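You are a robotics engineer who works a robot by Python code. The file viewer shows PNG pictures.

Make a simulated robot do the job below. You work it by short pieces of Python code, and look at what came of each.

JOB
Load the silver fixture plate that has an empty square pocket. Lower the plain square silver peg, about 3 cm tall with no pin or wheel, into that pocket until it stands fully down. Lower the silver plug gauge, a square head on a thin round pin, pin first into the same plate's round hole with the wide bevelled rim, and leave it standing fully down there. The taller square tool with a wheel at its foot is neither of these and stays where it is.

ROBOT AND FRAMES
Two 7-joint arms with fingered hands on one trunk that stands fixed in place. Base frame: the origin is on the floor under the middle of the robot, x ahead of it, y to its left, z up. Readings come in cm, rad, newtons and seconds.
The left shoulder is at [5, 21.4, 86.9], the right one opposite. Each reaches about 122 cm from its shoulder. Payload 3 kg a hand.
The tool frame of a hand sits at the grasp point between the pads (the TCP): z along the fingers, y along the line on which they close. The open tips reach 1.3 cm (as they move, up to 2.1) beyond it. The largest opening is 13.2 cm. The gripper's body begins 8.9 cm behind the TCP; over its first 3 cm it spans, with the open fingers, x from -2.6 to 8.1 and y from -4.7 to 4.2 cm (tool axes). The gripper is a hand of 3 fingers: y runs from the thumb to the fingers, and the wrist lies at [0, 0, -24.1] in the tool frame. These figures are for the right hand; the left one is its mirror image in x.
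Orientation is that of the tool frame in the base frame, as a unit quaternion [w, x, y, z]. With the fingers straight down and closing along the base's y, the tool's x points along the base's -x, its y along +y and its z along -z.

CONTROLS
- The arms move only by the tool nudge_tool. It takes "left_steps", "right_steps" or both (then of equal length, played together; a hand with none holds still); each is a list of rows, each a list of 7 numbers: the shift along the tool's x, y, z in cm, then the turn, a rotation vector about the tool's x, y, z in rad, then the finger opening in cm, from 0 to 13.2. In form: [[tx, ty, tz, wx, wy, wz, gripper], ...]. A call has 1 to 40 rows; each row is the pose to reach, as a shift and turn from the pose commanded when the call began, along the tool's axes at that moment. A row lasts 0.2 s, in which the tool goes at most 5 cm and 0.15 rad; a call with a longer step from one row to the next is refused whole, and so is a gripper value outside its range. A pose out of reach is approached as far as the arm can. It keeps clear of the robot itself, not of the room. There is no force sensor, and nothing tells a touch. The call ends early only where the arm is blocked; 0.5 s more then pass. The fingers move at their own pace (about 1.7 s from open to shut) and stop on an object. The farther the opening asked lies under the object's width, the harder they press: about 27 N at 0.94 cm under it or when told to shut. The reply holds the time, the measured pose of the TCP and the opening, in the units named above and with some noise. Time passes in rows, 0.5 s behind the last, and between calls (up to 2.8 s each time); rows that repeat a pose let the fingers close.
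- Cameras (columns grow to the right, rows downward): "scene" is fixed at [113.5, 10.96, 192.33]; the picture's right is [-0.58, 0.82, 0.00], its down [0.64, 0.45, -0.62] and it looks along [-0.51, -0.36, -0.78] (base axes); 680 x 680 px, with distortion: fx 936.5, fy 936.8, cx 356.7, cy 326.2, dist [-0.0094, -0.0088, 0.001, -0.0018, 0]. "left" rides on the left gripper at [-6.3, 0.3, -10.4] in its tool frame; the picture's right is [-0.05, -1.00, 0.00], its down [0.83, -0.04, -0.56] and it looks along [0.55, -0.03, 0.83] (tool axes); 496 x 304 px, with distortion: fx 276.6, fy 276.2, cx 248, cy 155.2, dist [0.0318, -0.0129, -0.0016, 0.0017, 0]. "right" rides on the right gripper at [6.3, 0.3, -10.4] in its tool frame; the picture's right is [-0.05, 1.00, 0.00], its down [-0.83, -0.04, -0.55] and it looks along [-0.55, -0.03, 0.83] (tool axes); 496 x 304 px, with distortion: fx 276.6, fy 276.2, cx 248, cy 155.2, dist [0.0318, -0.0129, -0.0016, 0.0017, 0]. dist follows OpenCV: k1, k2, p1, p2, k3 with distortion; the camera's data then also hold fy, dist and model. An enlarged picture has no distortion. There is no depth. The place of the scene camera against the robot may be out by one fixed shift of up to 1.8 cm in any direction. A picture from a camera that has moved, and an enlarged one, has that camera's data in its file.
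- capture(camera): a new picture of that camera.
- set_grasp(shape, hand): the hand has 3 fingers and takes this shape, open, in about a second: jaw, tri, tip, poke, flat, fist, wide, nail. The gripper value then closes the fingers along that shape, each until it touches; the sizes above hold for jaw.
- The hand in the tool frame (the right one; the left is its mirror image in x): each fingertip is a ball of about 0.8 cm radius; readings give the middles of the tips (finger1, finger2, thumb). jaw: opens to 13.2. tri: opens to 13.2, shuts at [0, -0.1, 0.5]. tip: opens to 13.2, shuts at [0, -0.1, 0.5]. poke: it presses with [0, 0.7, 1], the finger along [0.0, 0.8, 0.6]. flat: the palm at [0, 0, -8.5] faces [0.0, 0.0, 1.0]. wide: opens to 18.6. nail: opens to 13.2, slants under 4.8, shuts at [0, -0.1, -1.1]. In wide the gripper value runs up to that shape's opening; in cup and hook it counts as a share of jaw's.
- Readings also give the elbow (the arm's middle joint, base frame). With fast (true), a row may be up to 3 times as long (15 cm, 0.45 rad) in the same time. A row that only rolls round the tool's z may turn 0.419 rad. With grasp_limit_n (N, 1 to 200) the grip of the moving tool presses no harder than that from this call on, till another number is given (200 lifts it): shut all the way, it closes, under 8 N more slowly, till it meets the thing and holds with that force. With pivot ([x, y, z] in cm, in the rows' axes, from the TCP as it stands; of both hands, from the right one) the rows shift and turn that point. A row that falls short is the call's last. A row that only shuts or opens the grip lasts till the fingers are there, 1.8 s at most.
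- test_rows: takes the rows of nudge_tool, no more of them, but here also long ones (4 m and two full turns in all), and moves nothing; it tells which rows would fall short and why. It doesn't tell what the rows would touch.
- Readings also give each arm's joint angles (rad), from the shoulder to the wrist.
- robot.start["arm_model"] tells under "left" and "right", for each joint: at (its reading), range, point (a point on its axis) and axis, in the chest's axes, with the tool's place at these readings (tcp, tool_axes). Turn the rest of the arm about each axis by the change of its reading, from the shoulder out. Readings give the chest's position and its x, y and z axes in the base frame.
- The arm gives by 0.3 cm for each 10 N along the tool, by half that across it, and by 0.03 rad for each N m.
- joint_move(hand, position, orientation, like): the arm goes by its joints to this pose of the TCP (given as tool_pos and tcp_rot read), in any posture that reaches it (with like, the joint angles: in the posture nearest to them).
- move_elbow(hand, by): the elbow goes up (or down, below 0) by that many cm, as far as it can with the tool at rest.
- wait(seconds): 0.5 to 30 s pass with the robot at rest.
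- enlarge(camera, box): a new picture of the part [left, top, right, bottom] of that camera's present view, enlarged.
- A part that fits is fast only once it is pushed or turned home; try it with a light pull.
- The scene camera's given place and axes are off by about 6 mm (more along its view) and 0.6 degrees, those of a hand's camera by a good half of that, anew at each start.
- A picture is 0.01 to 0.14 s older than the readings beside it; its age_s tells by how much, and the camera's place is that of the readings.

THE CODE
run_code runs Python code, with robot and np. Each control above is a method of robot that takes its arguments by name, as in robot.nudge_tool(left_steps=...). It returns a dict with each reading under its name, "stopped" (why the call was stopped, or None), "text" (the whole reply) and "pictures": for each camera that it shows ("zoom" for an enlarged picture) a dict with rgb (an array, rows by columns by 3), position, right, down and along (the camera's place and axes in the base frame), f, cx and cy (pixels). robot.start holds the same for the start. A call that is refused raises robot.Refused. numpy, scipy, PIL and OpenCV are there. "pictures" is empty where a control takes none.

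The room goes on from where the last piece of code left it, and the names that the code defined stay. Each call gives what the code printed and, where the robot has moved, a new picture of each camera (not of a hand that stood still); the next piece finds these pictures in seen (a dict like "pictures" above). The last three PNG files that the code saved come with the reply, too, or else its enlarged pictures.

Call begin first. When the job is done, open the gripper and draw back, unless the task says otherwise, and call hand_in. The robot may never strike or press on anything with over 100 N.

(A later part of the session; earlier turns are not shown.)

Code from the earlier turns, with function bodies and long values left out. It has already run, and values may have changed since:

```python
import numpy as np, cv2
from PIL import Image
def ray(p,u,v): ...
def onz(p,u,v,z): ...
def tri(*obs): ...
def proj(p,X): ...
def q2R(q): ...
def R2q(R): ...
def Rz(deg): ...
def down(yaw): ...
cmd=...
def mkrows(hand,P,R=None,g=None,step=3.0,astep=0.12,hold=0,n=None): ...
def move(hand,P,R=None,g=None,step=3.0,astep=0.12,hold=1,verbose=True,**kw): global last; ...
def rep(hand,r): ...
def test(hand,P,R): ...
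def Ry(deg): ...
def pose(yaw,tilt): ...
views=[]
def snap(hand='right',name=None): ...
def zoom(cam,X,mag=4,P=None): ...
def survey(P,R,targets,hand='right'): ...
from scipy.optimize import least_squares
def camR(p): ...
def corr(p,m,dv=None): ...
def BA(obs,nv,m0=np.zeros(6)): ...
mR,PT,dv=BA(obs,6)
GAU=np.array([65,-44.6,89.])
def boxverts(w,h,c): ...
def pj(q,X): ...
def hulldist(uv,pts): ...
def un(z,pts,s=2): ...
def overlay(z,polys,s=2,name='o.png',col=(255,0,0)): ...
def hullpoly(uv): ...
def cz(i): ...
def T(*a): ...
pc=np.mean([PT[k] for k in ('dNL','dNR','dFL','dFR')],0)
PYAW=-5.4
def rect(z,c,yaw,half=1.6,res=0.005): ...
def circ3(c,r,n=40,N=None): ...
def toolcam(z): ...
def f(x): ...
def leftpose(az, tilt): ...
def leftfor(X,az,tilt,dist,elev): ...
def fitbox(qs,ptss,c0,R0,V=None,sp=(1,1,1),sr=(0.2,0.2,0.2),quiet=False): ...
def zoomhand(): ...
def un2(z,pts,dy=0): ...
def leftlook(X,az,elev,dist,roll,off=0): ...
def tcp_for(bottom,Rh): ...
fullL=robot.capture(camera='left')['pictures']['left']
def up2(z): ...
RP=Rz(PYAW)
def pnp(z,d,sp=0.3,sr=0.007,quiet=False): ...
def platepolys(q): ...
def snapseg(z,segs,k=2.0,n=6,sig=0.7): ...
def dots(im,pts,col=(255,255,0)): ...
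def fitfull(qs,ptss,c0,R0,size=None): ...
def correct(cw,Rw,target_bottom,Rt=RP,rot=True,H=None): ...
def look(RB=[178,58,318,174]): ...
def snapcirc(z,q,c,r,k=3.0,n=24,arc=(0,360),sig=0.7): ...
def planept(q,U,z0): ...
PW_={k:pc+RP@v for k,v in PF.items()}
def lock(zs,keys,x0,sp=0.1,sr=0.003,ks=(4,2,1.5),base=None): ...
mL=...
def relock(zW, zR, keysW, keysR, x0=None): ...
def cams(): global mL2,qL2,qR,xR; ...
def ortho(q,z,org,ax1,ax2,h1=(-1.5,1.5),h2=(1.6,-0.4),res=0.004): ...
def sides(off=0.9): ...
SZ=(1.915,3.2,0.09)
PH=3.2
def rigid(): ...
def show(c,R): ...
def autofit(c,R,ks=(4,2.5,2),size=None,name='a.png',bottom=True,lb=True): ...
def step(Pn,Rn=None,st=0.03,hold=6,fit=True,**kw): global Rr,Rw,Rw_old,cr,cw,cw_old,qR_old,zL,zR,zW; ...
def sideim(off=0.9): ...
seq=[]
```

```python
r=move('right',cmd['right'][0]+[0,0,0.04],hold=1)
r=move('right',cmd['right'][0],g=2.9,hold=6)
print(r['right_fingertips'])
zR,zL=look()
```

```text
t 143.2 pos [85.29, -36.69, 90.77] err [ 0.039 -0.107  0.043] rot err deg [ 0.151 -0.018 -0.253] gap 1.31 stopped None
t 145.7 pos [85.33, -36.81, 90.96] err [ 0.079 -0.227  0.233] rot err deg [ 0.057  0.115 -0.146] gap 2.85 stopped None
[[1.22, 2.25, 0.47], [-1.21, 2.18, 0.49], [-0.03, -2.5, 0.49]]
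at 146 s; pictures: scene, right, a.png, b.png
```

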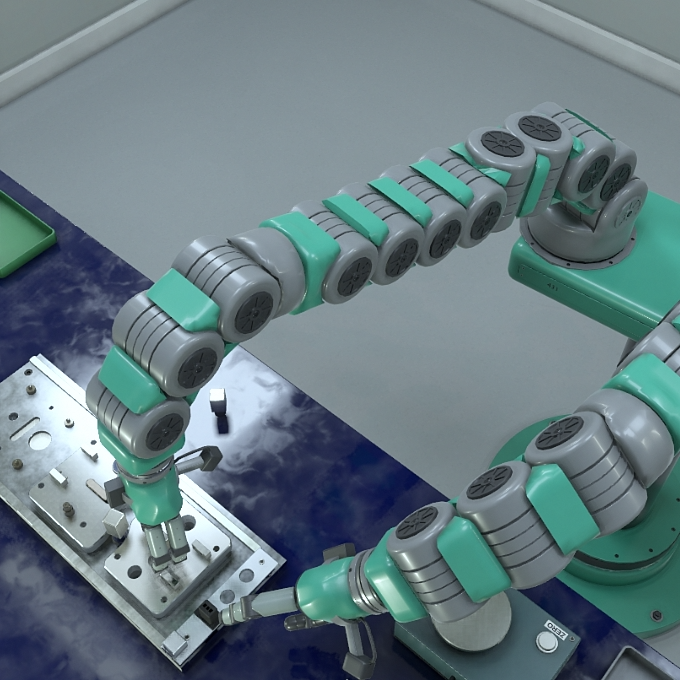

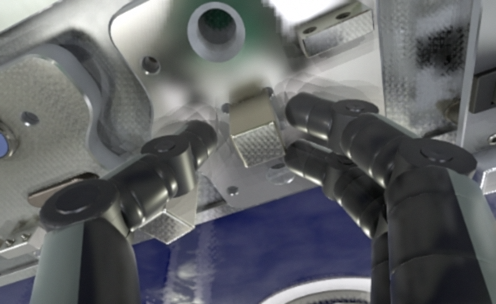

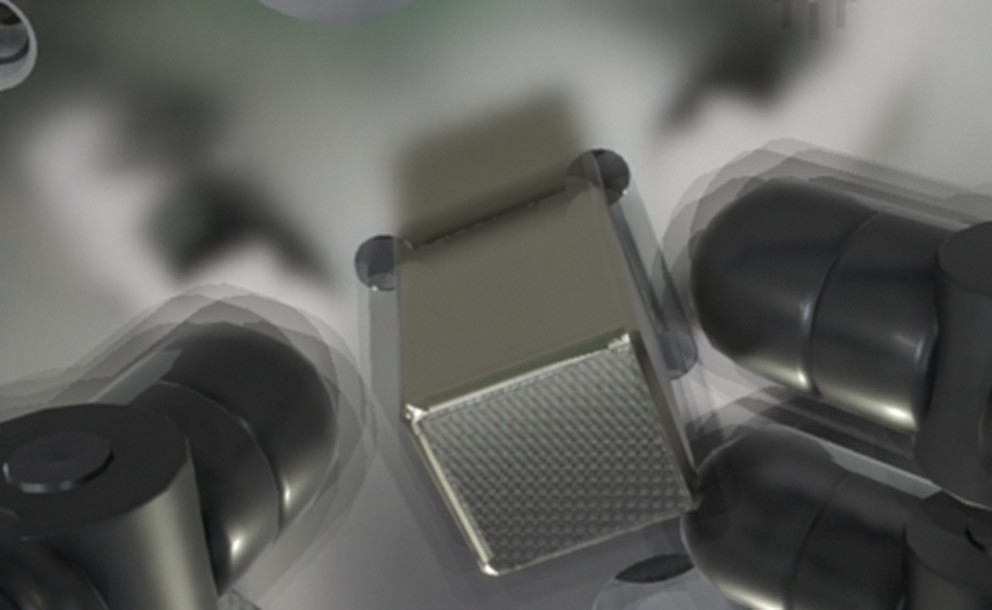

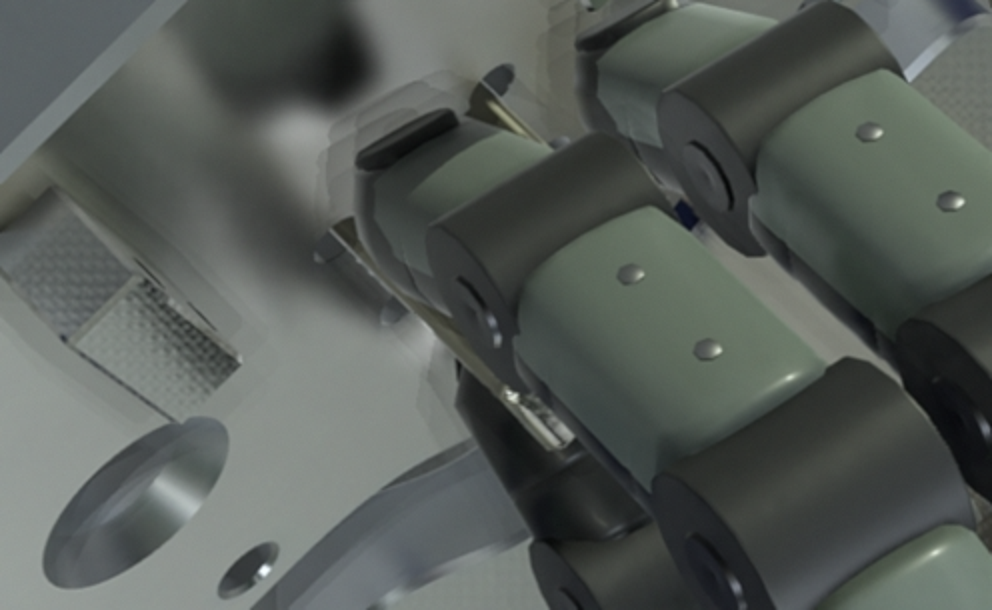

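```python
r=move('right',cmd['right'][0]+[-0.2,0,2.5],step=0.4,hold=0)
r=move('right',cmd['right'][0]+[-1.5,0,2.5],step=0.8,hold=3)
u,v=proj(fullL,pc+[0,0,1.0])[0];LB3=[int(u-41),int(v-25),int(u+41),int(v+25)]
zL=robot.enlarge(camera='left',box=LB3)['pictures']['zoom']
mL2=lock([zL],[['dNR','dFR','bev','hNL']],mL,sp=0.3,sr=0.007,base=np.zeros(6),ks=(2,1.5));qL2=corr(zL,mL2)
V=boxverts(*SZ)@RP.T+pc+[0,0,PH/2-0.87]
overlay(zL,[hullpoly(pj(qL2,V))]+platepolys(qL2),name='a.png')
Image.fromarray(ortho(qL2,zL,pc+RP[:,1]*0.957,RP[:,0],RP[:,2],h2=(3.4,-0.4))).save('b.png')
```

```text
t 147.6 pos [85.08, -36.71, 93.27] err [ 0.029 -0.127  0.043] rot err deg [ 0.127 -0.13  -0.256] gap 2.94 stopped None
t 149.0 pos [83.69, -36.75, 95.77] err [ 0.139 -0.167  0.043] rot err deg [ 0.127 -0.13  -0.256] gap 2.94 stopped None
lock [ 0.075  0.442 -0.111] [-0.272 -0.04   0.534] n 95 med px 0.09829946855087694
at 149 s; pictures: scene, right, a.png, b.png
```

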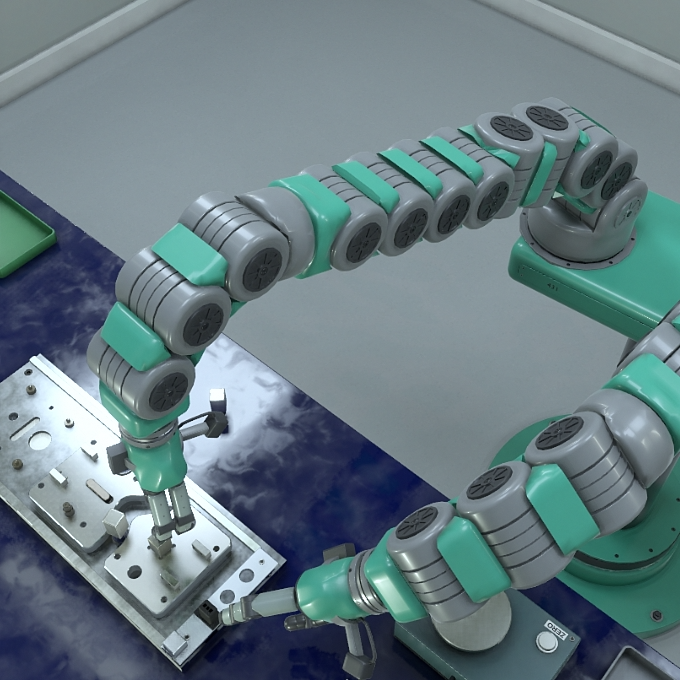

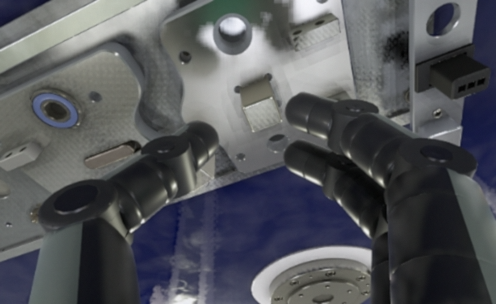

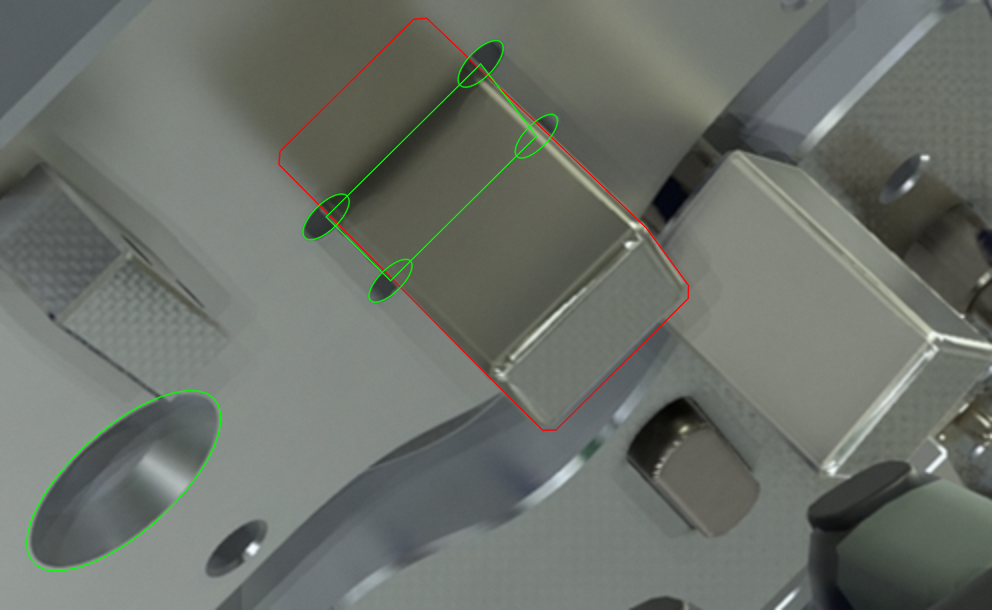

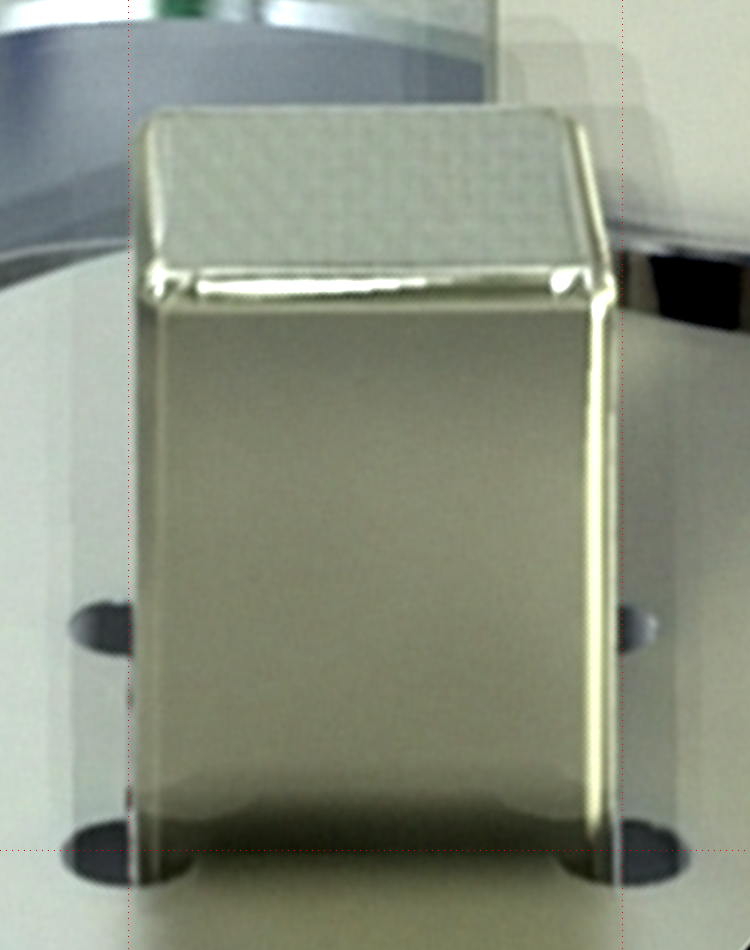

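```python
zH=zoom('right',PW_['bev'],5)
r=move('right',(76,-38,99),pose(-20,14),g=9,step=2)
n0=len(views)
v=survey((60.5,-40,95),pose(-51,16),[(GAU,3)])
v=survey((59,-44,95),pose(-6,16),[(GAU,3)])
v=survey((61,-48.5,96),pose(39,14),[(GAU,3)])
for i in range(n0,len(views)):
    Image.fromarray(up2(views[i]['z'][0])).save(f'v{i}.png')
print(n0,len(views))
```

```text
t 150.7 pos [76.01, -38.09, 99.05] err [ 0.01 -0.09  0.05] rot err deg [-0.218 -0.082 -0.105] gap 8.7 stopped None
t 152.6 pos [60.47, -40.12, 95.17] err [-0.03 -0.12  0.17] rot err deg [-0.189 -0.098 -0.012] gap 8.73 stopped None
t 154.7 pos [59.07, -44.04, 95.02] err [ 0.07 -0.04  0.02] rot err deg [-0.09  -0.223 -0.029] gap 8.73 stopped None
t 156.8 pos [61.13, -48.52, 96.09] err [ 0.13 -0.02  0.09] rot err deg [-0.122 -0.173 -0.183] gap 8.73 stopped None
9 12
at 157 s; pictures: scene, right, v9.png, v10.png, v11.png
```

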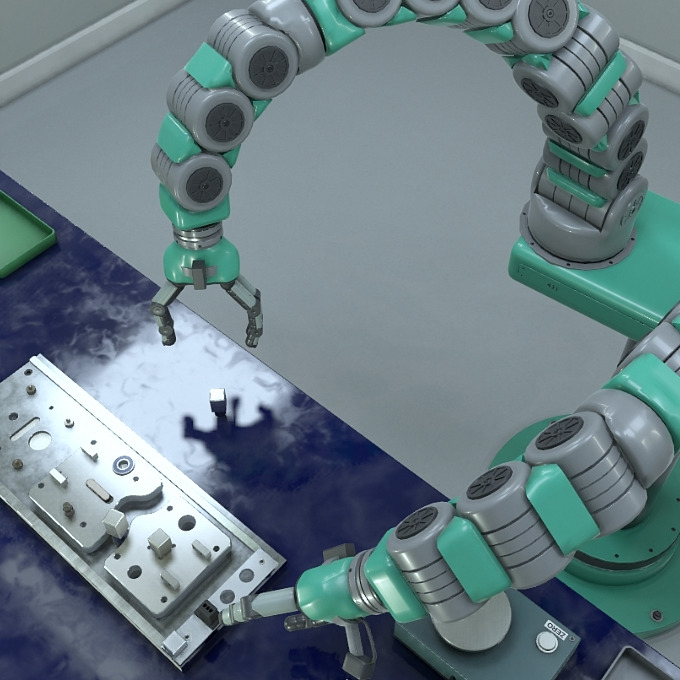

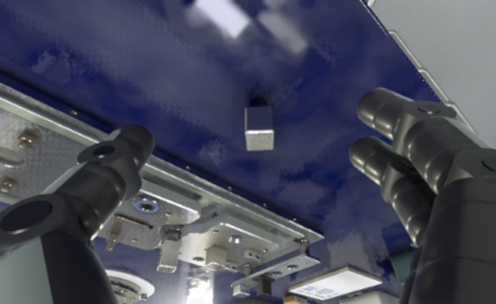

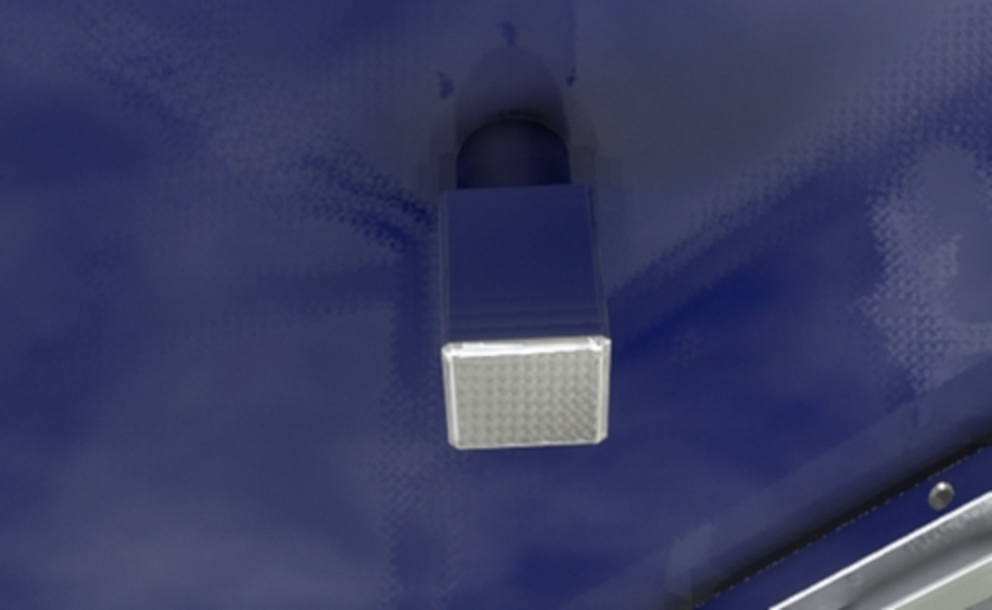

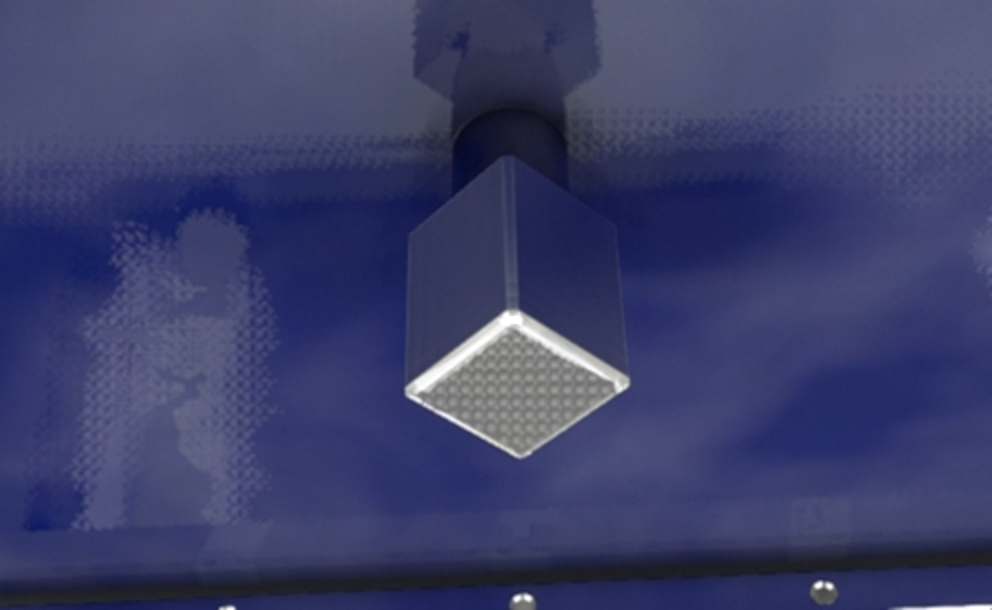

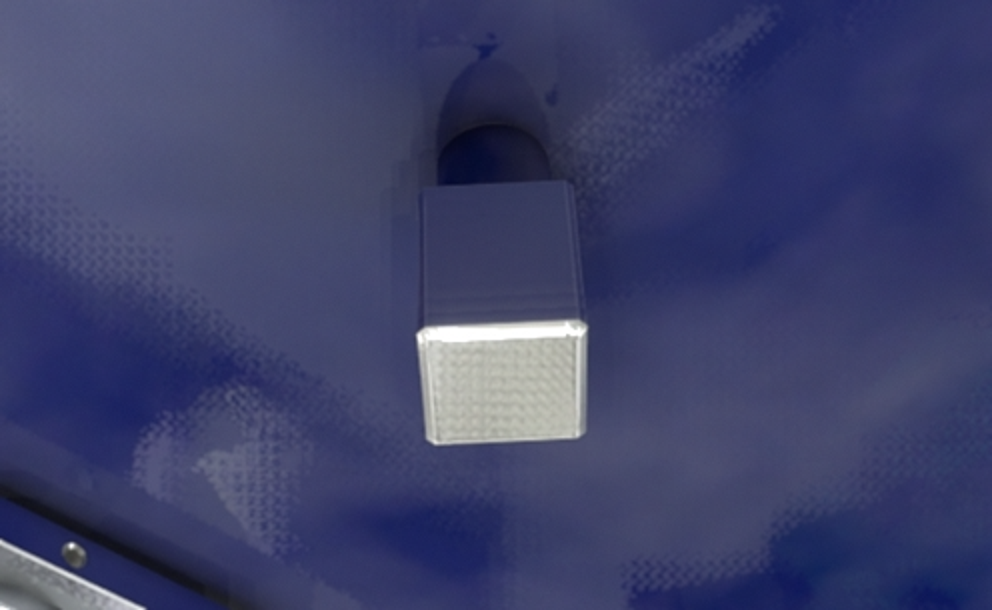

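```python
silg={9:[(440,200),(441,335),(442,360),(448,438),(462,449),(596,443),(607,432),(611,348),(606,310),(592,194),(452,189),(582,183)],
10:[(508,155),(408,238),(405,385),(415,401),(513,456),(528,455),(622,392),(629,375),(618,230),(420,226),(605,216)],
11:[(430,186),(562,180),(574,192),(586,315),(585,428),(576,438),(440,445),(427,436),(417,342),(418,320),(419,198)]}
ping={9:[(457,182),(457,165),(466,140),(488,123),(512,118),(540,124),(562,143),(570,170)],
10:[(452,185),(452,160),(460,133),(482,115),(510,109),(540,116),(560,135),(567,160),(568,185)],
11:[(438,180),(440,160),(455,137),(492,124),(525,132),(546,155),(551,175)]}
def cylverts(r,z0,z1,n=48):
    t=np.linspace(0,2*np.pi,n,endpoint=False);c=np.stack([r*np.cos(t),r*np.sin(t)],1)
    return np.vstack([np.c_[c,np.full(n,z0)],np.c_[c,np.full(n,z1)]])
def f(x):
    V=boxverts(x[4],x[5],0.09)@Rz(x[3]).T+x[:3];C=cylverts(x[6],-x[5]/2-x[7],-x[5]/2)+x[:3];res=[]
    for j,i in enumerate(silg):
        z=corr(views[i]['z'][0],mR,np.r_[x[8+3*j:11+3*j],0,0,0])
        res+=list(hulldist(pj(z,V),un2(z,silg[i]))/0.5)+list(hulldist(pj(z,C),un2(z,ping[i]))/0.5)
    return np.r_[res,x[8:]/0.07,(x[2]-x[5]/2-x[7]-85.78)/0.08]
s=least_squares(f,np.r_[65,-44.6,89,39,1.92,3,0.75,1.7,np.zeros(9)],loss='soft_l1');print(s.x,np.sqrt(np.mean(s.fun**2)))
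print(np.sqrt(np.diag(np.linalg.inv(s.jac.T@s.jac))))
gfit=s.x.copy();x=gfit
print('top',x[2]+x[5]/2,'foot',x[2]-x[5]/2-x[7])
ims=[]
for j,i in enumerate(silg):
    z=corr(views[i]['z'][0],mR,np.r_[x[8+3*j:11+3*j],0,0,0]);V=boxverts(x[4],x[5],0.09)@Rz(x[3]).T+x[:3];C=cylverts(x[6],-x[5]/2-x[7],-x[5]/2)+x[:3]
    ims.append(overlay(z,[hullpoly(pj(z,V)),hullpoly(pj(z,C))],name=None)[50:500,340:680])
Image.fromarray(np.hstack(ims)).save('a.png')
# bore
q=cz(1);B=PW_['bev']
overlay(views[1]['z'][0],[pj(q,circ3(B,1.085)),(pj(q,circ3(B-[0,0,0.4],0.76)),(0,255,0)),(pj(q,circ3(B-[0,0,1.3],0.76)),(0,255,255))],name='b.png')
Image.fromarray(up2(zH)).save('c.png')
```

```text
[ 65.276 -44.551  88.837  39.212   1.997   2.835   0.773   1.475  -0.06
   0.147  -0.089   0.008  -0.027   0.018   0.045  -0.045  -0.018] 0.8647193235253668
[0.108 0.06  0.118 0.234 0.016 0.024 0.008 0.019 0.058 0.122 0.062 0.055
 0.064 0.053 0.056 0.078 0.055]
top 90.25486356901324 foot 85.94432447192874
at 157 s; pictures: a.png, b.png, c.png
```

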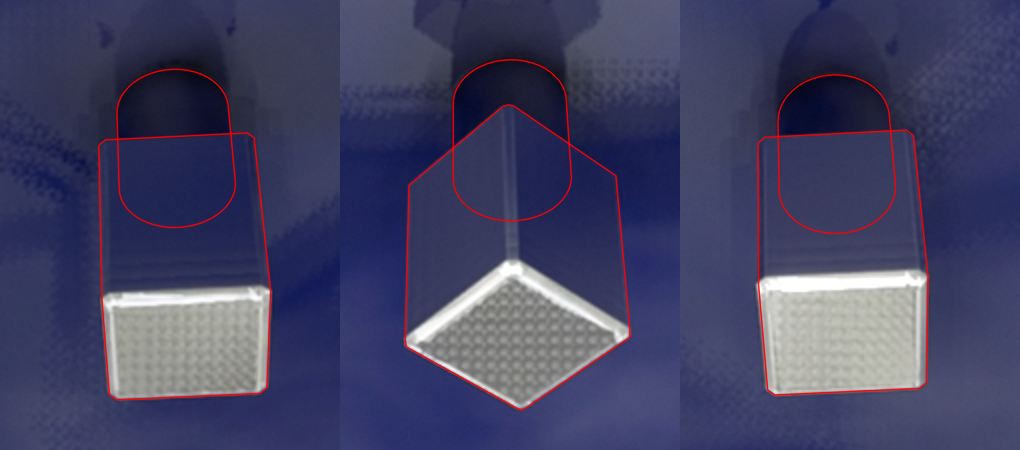

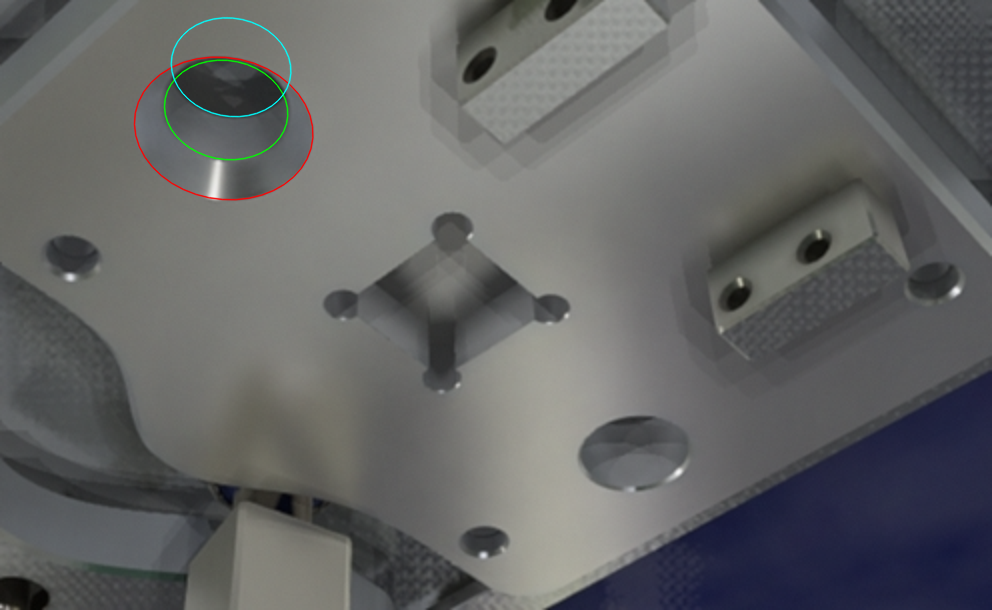

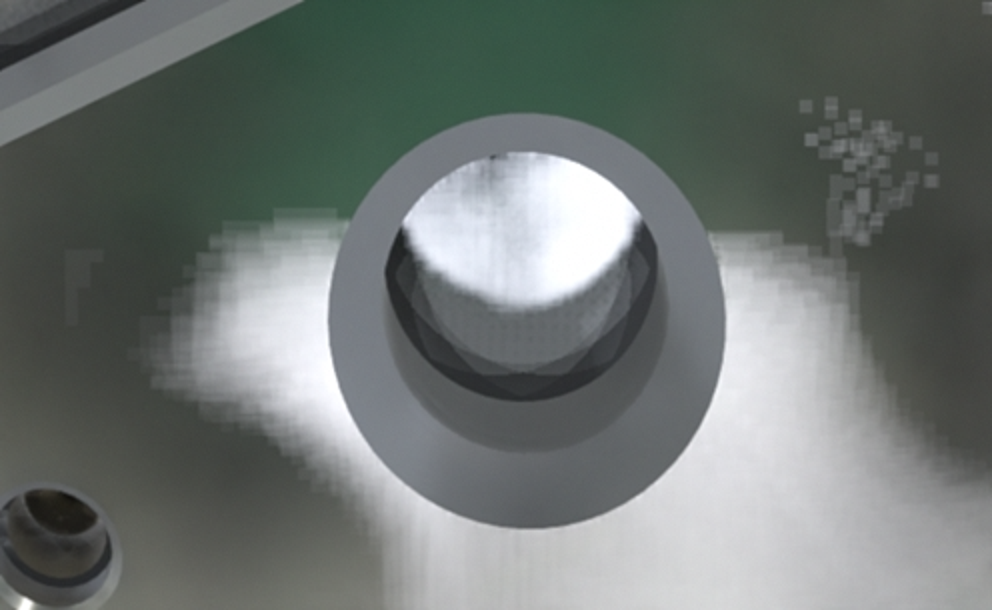

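```python
GT=16
Rg=pose(gfit[3]-90,GT)
top=gfit[2]+gfit[5]/2
G=np.array([gfit[0],gfit[1],top-0.95])
Pg=G-Rg@np.array([0,0.08,0.45])
r=move('right',(63,-45,97),pose(-6,15),step=2,hold=0)
print(test('right',Pg+[0,0,4],Rg).split('\n')[0],test('right',Pg,Rg).split('\n')[0])
r=move('right',Pg+[0,0,5],Rg,4.2,hold=3)
r=move('right',Pg+[0,0,2.6],Rg,4.2,step=0.8,hold=4)
zA=zoomhand();zAc=corr(zA,mR)
GS=(1.95,2.78,0.09)
VG=boxverts(*GS)
V=VG@Rz(gfit[3]).T+[gfit[0],gfit[1],top-GS[1]/2]
overlay(zA,[hullpoly(pj(zAc,V))],name='a.png');
```

```text
t 158.7 pos [62.98, -45.11, 96.97] err [-0.02 -0.11 -0.03] rot err deg [-0.218 -0.064 -0.272] gap 8.73 stopped None
every row is in reach every row is in reach
t 160.7 pos [65.3, -44.56, 94.8] err [ 0.165 -0.055  0.063] rot err deg [ 0.006 -0.407  0.135] gap 4.3 stopped None
t 162.4 pos [65.22, -44.59, 92.43] err [ 0.085 -0.085  0.093] rot err deg [ 0.006 -0.407  0.135] gap 4.3 stopped None
at 162 s; pictures: scene, right, a.png
```

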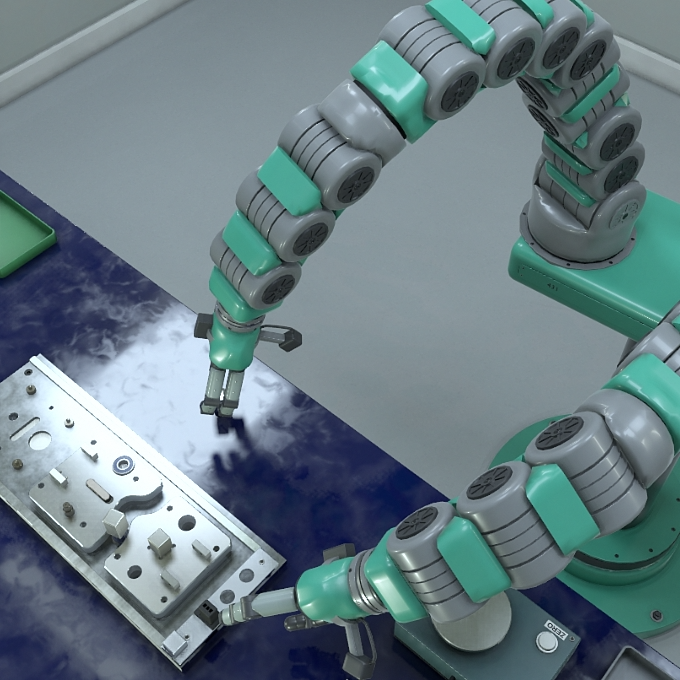

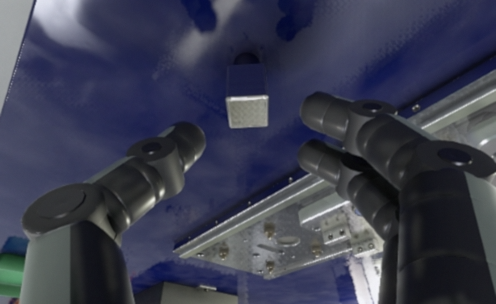

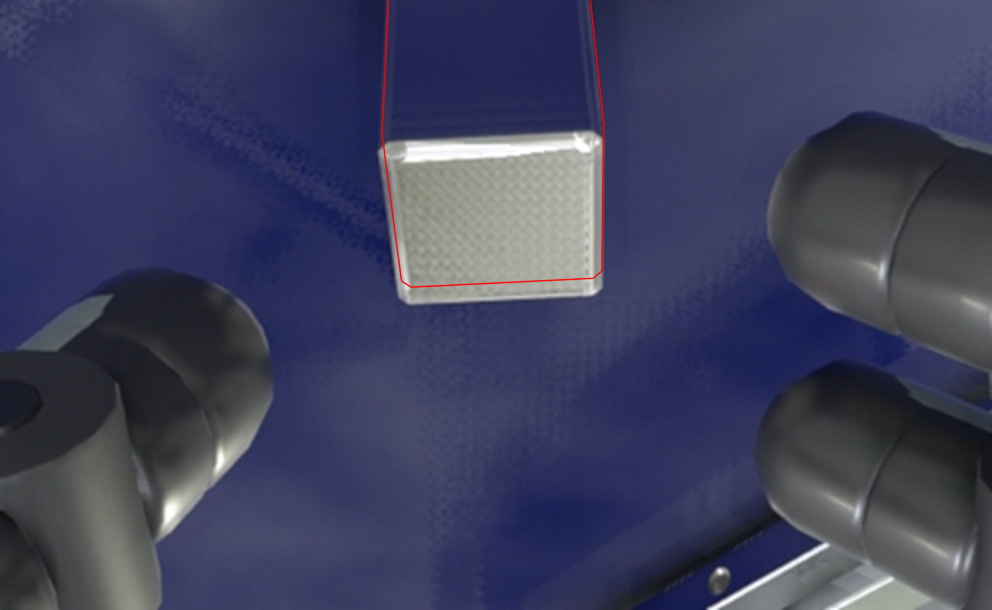

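```python
zA0=zA;P0=cmd['right'][0].copy()
r=move('right',Pg,Rg,4.2,step=0.6,hold=4)
r=move('right',Pg,Rg,3.1,hold=4)
zA=zoomhand();zAc=corr(zA,mR)
overlay(zA,[hullpoly(pj(zAc,V))],name='a.png');
```

```text
t 164.3 pos [65.23, -44.54, 89.72] err [ 0.095 -0.035 -0.017] rot err deg [ 0.006 -0.407  0.135] gap 4.3 stopped None
t 165.9 pos [65.22, -44.54, 89.71] err [ 0.085 -0.035 -0.027] rot err deg [ 0.006 -0.407  0.135] gap 2.95 stopped None
at 166 s; pictures: scene, right, a.png
```

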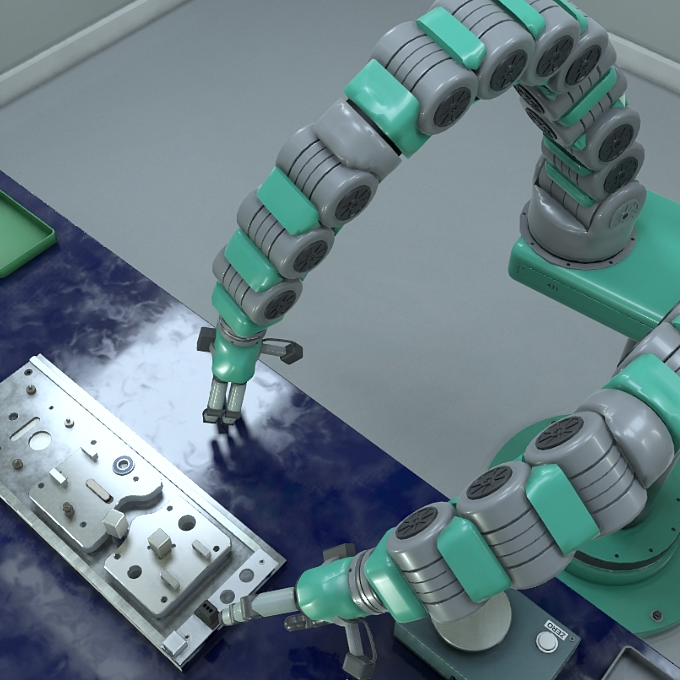

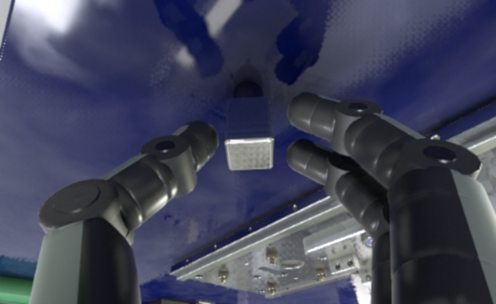

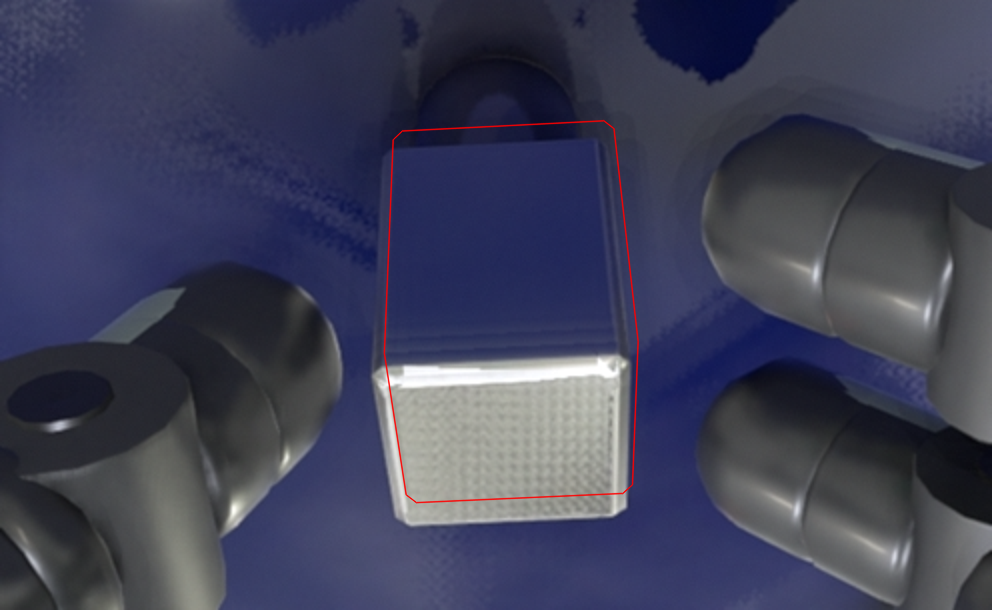

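```python
pA=snapseg(zA,[((382,165),(374,350)),((376,395),(393,510)),((415,526),(610,518)),((627,500),(630,375)),((628,345),(607,155)),((398,149),(592,140))],k=2)
pA0=snapseg(zA0,[((380,165),(396,288)),((415,304),(588,296)),((602,282),(603,145))],k=2)
pinA=un2(zA,[(417,135),(420,110),(445,75),(495,56),(545,68),(572,100),(578,130)])
def f(x):
    V=boxverts(x[4],x[5],0.09)@Rz(x[3]).T+x[:3];C=cylverts(x[6],-x[5]/2-x[7],-x[5]/2)+x[:3];res=[]
    for j,i in enumerate(silg):
        z=corr(views[i]['z'][0],mR,np.r_[x[8+3*j:11+3*j],0,0,0])
        res+=list((hulldist(pj(z,V),un2(z,silg[i]))-x[23])/0.5)+list(hulldist(pj(z,C),un2(z,ping[i]))/0.7)
    z=corr(zA0,mR,np.r_[x[17:20],0,0,0]);res+=list(hulldist(pj(z,V),pA0)/0.7)
    z=corr(zA,mR,np.r_[x[20:23],0,0,0]);res+=list(hulldist(pj(z,V),pA)/0.7)+list(hulldist(pj(z,C),pinA)/0.8)
    return np.r_[res,x[8:23]/0.07,(x[2]-x[5]/2-x[7]-85.85)/0.1,x[23]/1]
s=least_squares(f,np.r_[gfit,np.zeros(7)]);print(s.x,np.sqrt(np.mean(s.fun**2)))
x=s.x;gf2=x.copy()
z=corr(zA,mR,np.r_[x[20:23],0,0,0]);q=toolcam(zA)
Gw=x[:3]+[0,0,x[5]/2-0.95];Gt=q['position']+camR(q)@camR(z).T@(Gw-z['position']);print('grasp pt in tool',Gt)
Rpt0=Rg.T@Rz(gfit[3]-90)
for w in (1.92,1.95,1.98):
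    c_,R_=fitbox([q],[pA],np.array([0,0,0.9]),Rpt0,V=boxverts(w,x[5]*w/x[4],0.09),sr=(0.003,0.003,0.2));print(w,c_+R_[:,2]*(x[5]/2-0.95))
```

```text
[ 65.25  -44.599  88.942  39.506   1.969   2.817   0.775   1.469  -0.057
   0.063  -0.026   0.051  -0.085   0.059   0.063  -0.058   0.023  -0.049
   0.015  -0.071  -0.008   0.065  -0.09    0.436] 0.7547463635929054
grasp pt in tool [-0.032 -0.062  0.347]
c [ 0.257 -0.057  0.502] drot [-0.228  0.019  0.471] sd [0.009 0.004 0.015] [0.188 0.169 0.29 ] rms px 0.40891944669403807
1.92 [ 0.13  -0.055  0.062]
c [ 0.16  -0.061  0.675] drot [-0.228  0.014  0.474] sd [0.009 0.004 0.015] [0.187 0.169 0.29 ] rms px 0.4078416358466895
1.95 [ 0.034 -0.059  0.235]
c [ 0.064 -0.065  0.848] drot [-0.229  0.01   0.478] sd [0.009 0.004 0.015] [0.187 0.168 0.291] rms px 0.4074292224520076
1.98 [-0.063 -0.064  0.408]
at 166 s; pictures: none, as the robot has not moved
```

```python
r=move('right',cmd['right'][0]+Rg[:,1]*(-0.19),Rg,3.1,step=0.1,hold=5)
zA=zoomhand()
r=move('right',cmd['right'][0],Rg,0.0,hold=8,grasp_limit_n=7)
print(r['right_fingertips'])
zB=zoomhand()
Image.fromarray(np.hstack([up2(zA)[:,200:820],up2(zB)[:,200:820]])).save('a.png')
```

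```text
t 167.4 pos [65.15, -44.54, 89.76] err [0.162 0.085 0.023] rot err deg [ 0.006 -0.407  0.135] gap 2.95 stopped None
t 169.8 pos [65.15, -44.55, 89.75] err [0.162 0.075 0.013] rot err deg [ 0.006 -0.407  0.135] gap 1.41 stopped None
[[1.19, 1.59, 0.47], [-1.19, 1.5, 0.59], [0.0, -1.66, 0.44]]
at 170 s; pictures: scene, right, a.png
```

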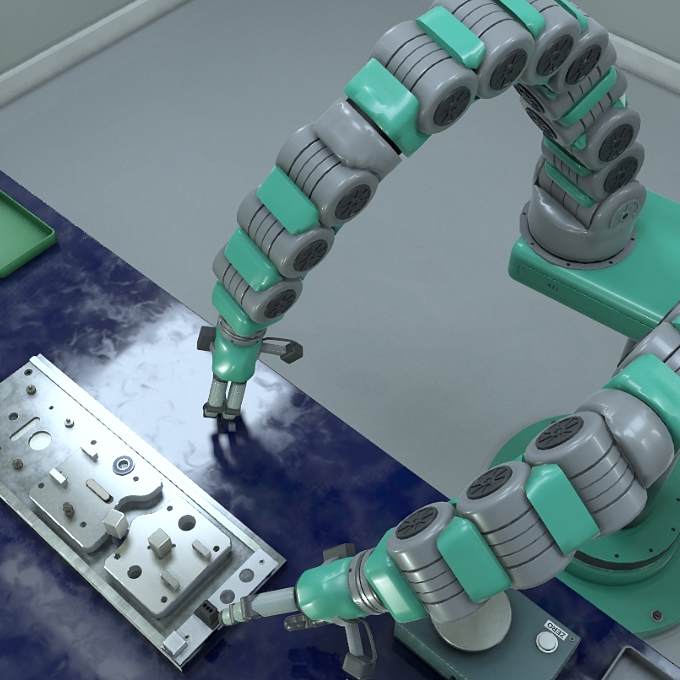

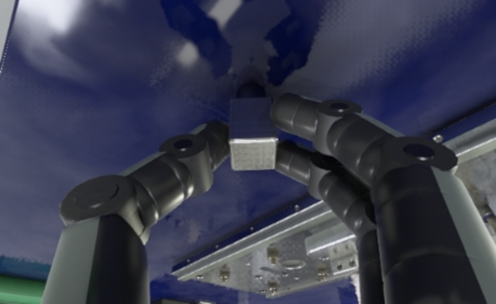

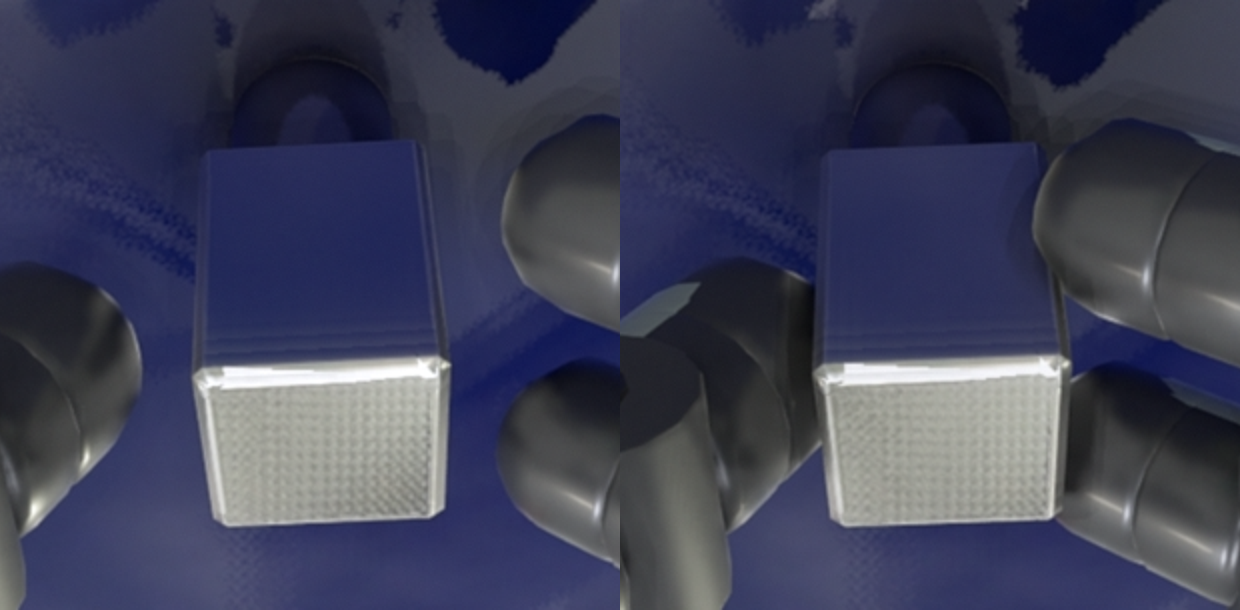

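```python
r=move('right',cmd['right'][0]+[0,0,0.8],step=0.2,hold=4)
z1=zoomhand()
r=move('right',cmd['right'][0]+[1,0,2.0],step=0.4,hold=6)
z2=zoomhand()
print(r['right_fingertips'])
Image.fromarray(np.hstack([up2(z1)[:,200:820],up2(z2)[:,200:820]])).save('a.png')
```

```text
t 171.5 pos [65.13, -44.71, 90.55] err [ 0.142 -0.085  0.013] rot err deg [ 0.006 -0.407  0.135] gap 1.41 stopped None
t 174.0 pos [66.1, -44.74, 92.52] err [ 0.112 -0.115 -0.017] rot err deg [ 0.006 -0.407  0.135] gap 1.36 stopped None
[[1.19, 1.59, 0.47], [-1.19, 1.5, 0.59], [0.0, -1.66, 0.44]]
at 174 s; pictures: scene, right, a.png
```

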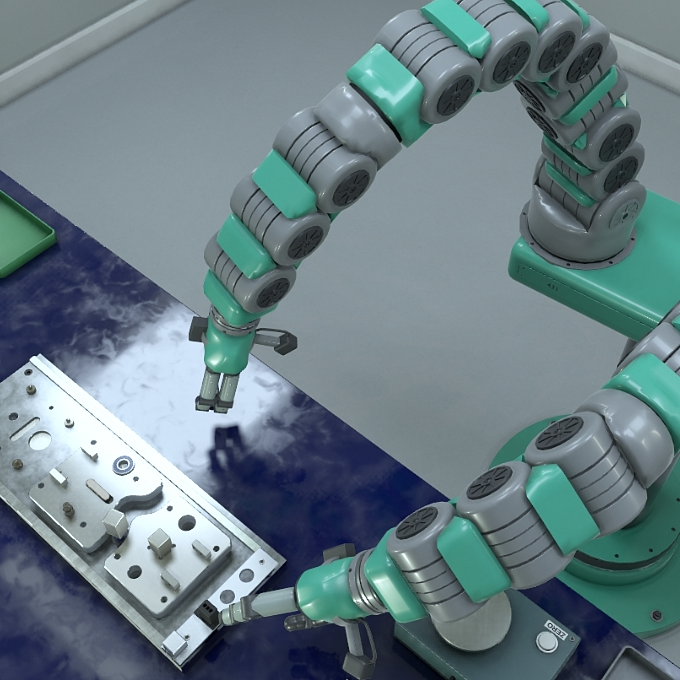

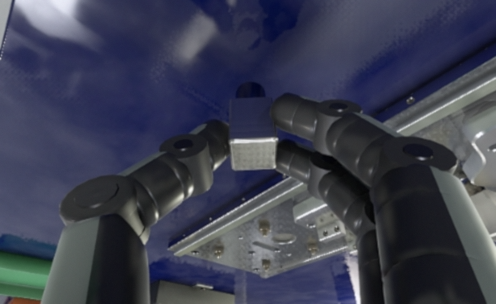

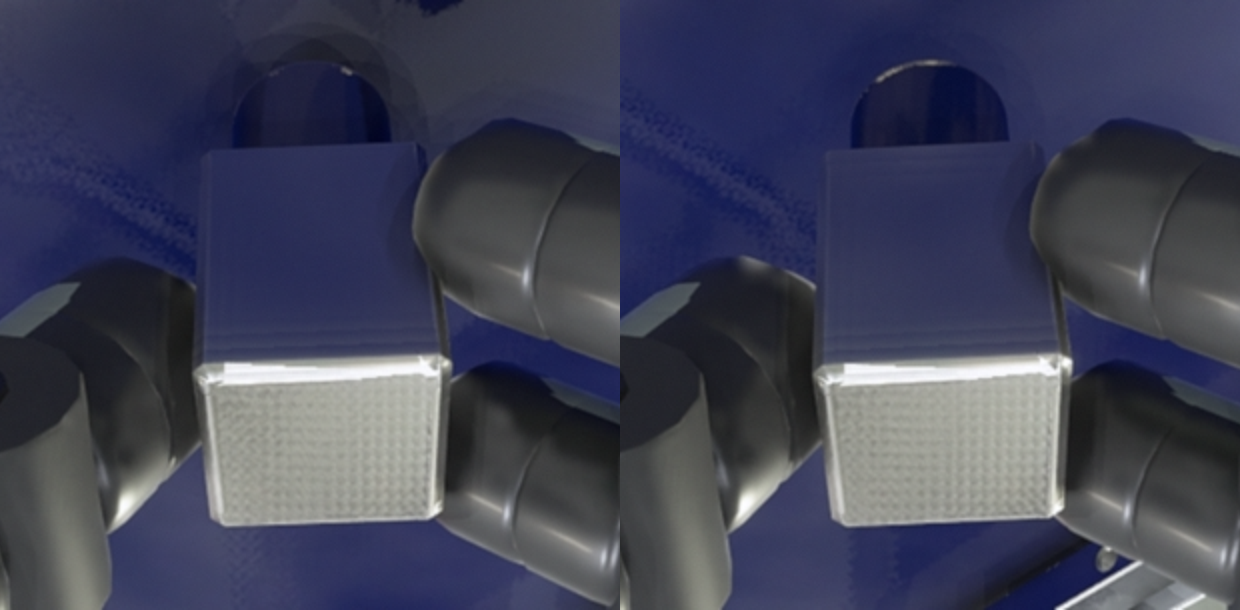

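```python
B=PW_['bev'].copy()
GH=2.82;GL=1.5;GW=1.97;GR=0.765
tip_t=np.array([-0.03,0.07,0.35])-(Rg.T@np.array([0,0,1.]))*(GH-0.95+GL)
Rh=pose(PYAW,GT)
Pa=B+[0,0,1.5]-Rh@tip_t;print(Pa)
r=move('right',[68,-43.5,96.5],step=0.8,hold=0)
print(test('right',Pa+[0,0,2],Rh).split('\n')[0])
r=move('right',Pa+[0,0,2],Rh,step=0.8,astep=0.04,hold=1)
r=move('right',Pa,Rh,step=0.4,hold=5)
u,v=proj(corr(fullL,mL),B+RP[:,0]*0.8+[0,0,0.8])[0];LB2=[int(u-50),int(v-31),int(u+50),int(v+31)]
zR,zL=look([166,50,346,160])
```

```text
[ 80.922 -35.899  94.552]
t 175.6 pos [67.98, -43.53, 96.62] err [-0.02 -0.03  0.12] rot err deg [ 0.006 -0.407  0.135] gap 1.36 stopped None
every row is in reach
t 180.1 pos [81.07, -36.09, 96.61] err [ 0.148 -0.191  0.058] rot err deg [-0.05  -0.112 -0.047] gap 1.36 stopped None
t 182.2 pos [81.04, -36.17, 94.56] err [ 0.118 -0.271  0.008] rot err deg [ 0.069 -0.004 -0.032] gap 1.36 stopped None
at 182 s; pictures: scene, right, a.png, b.png
```

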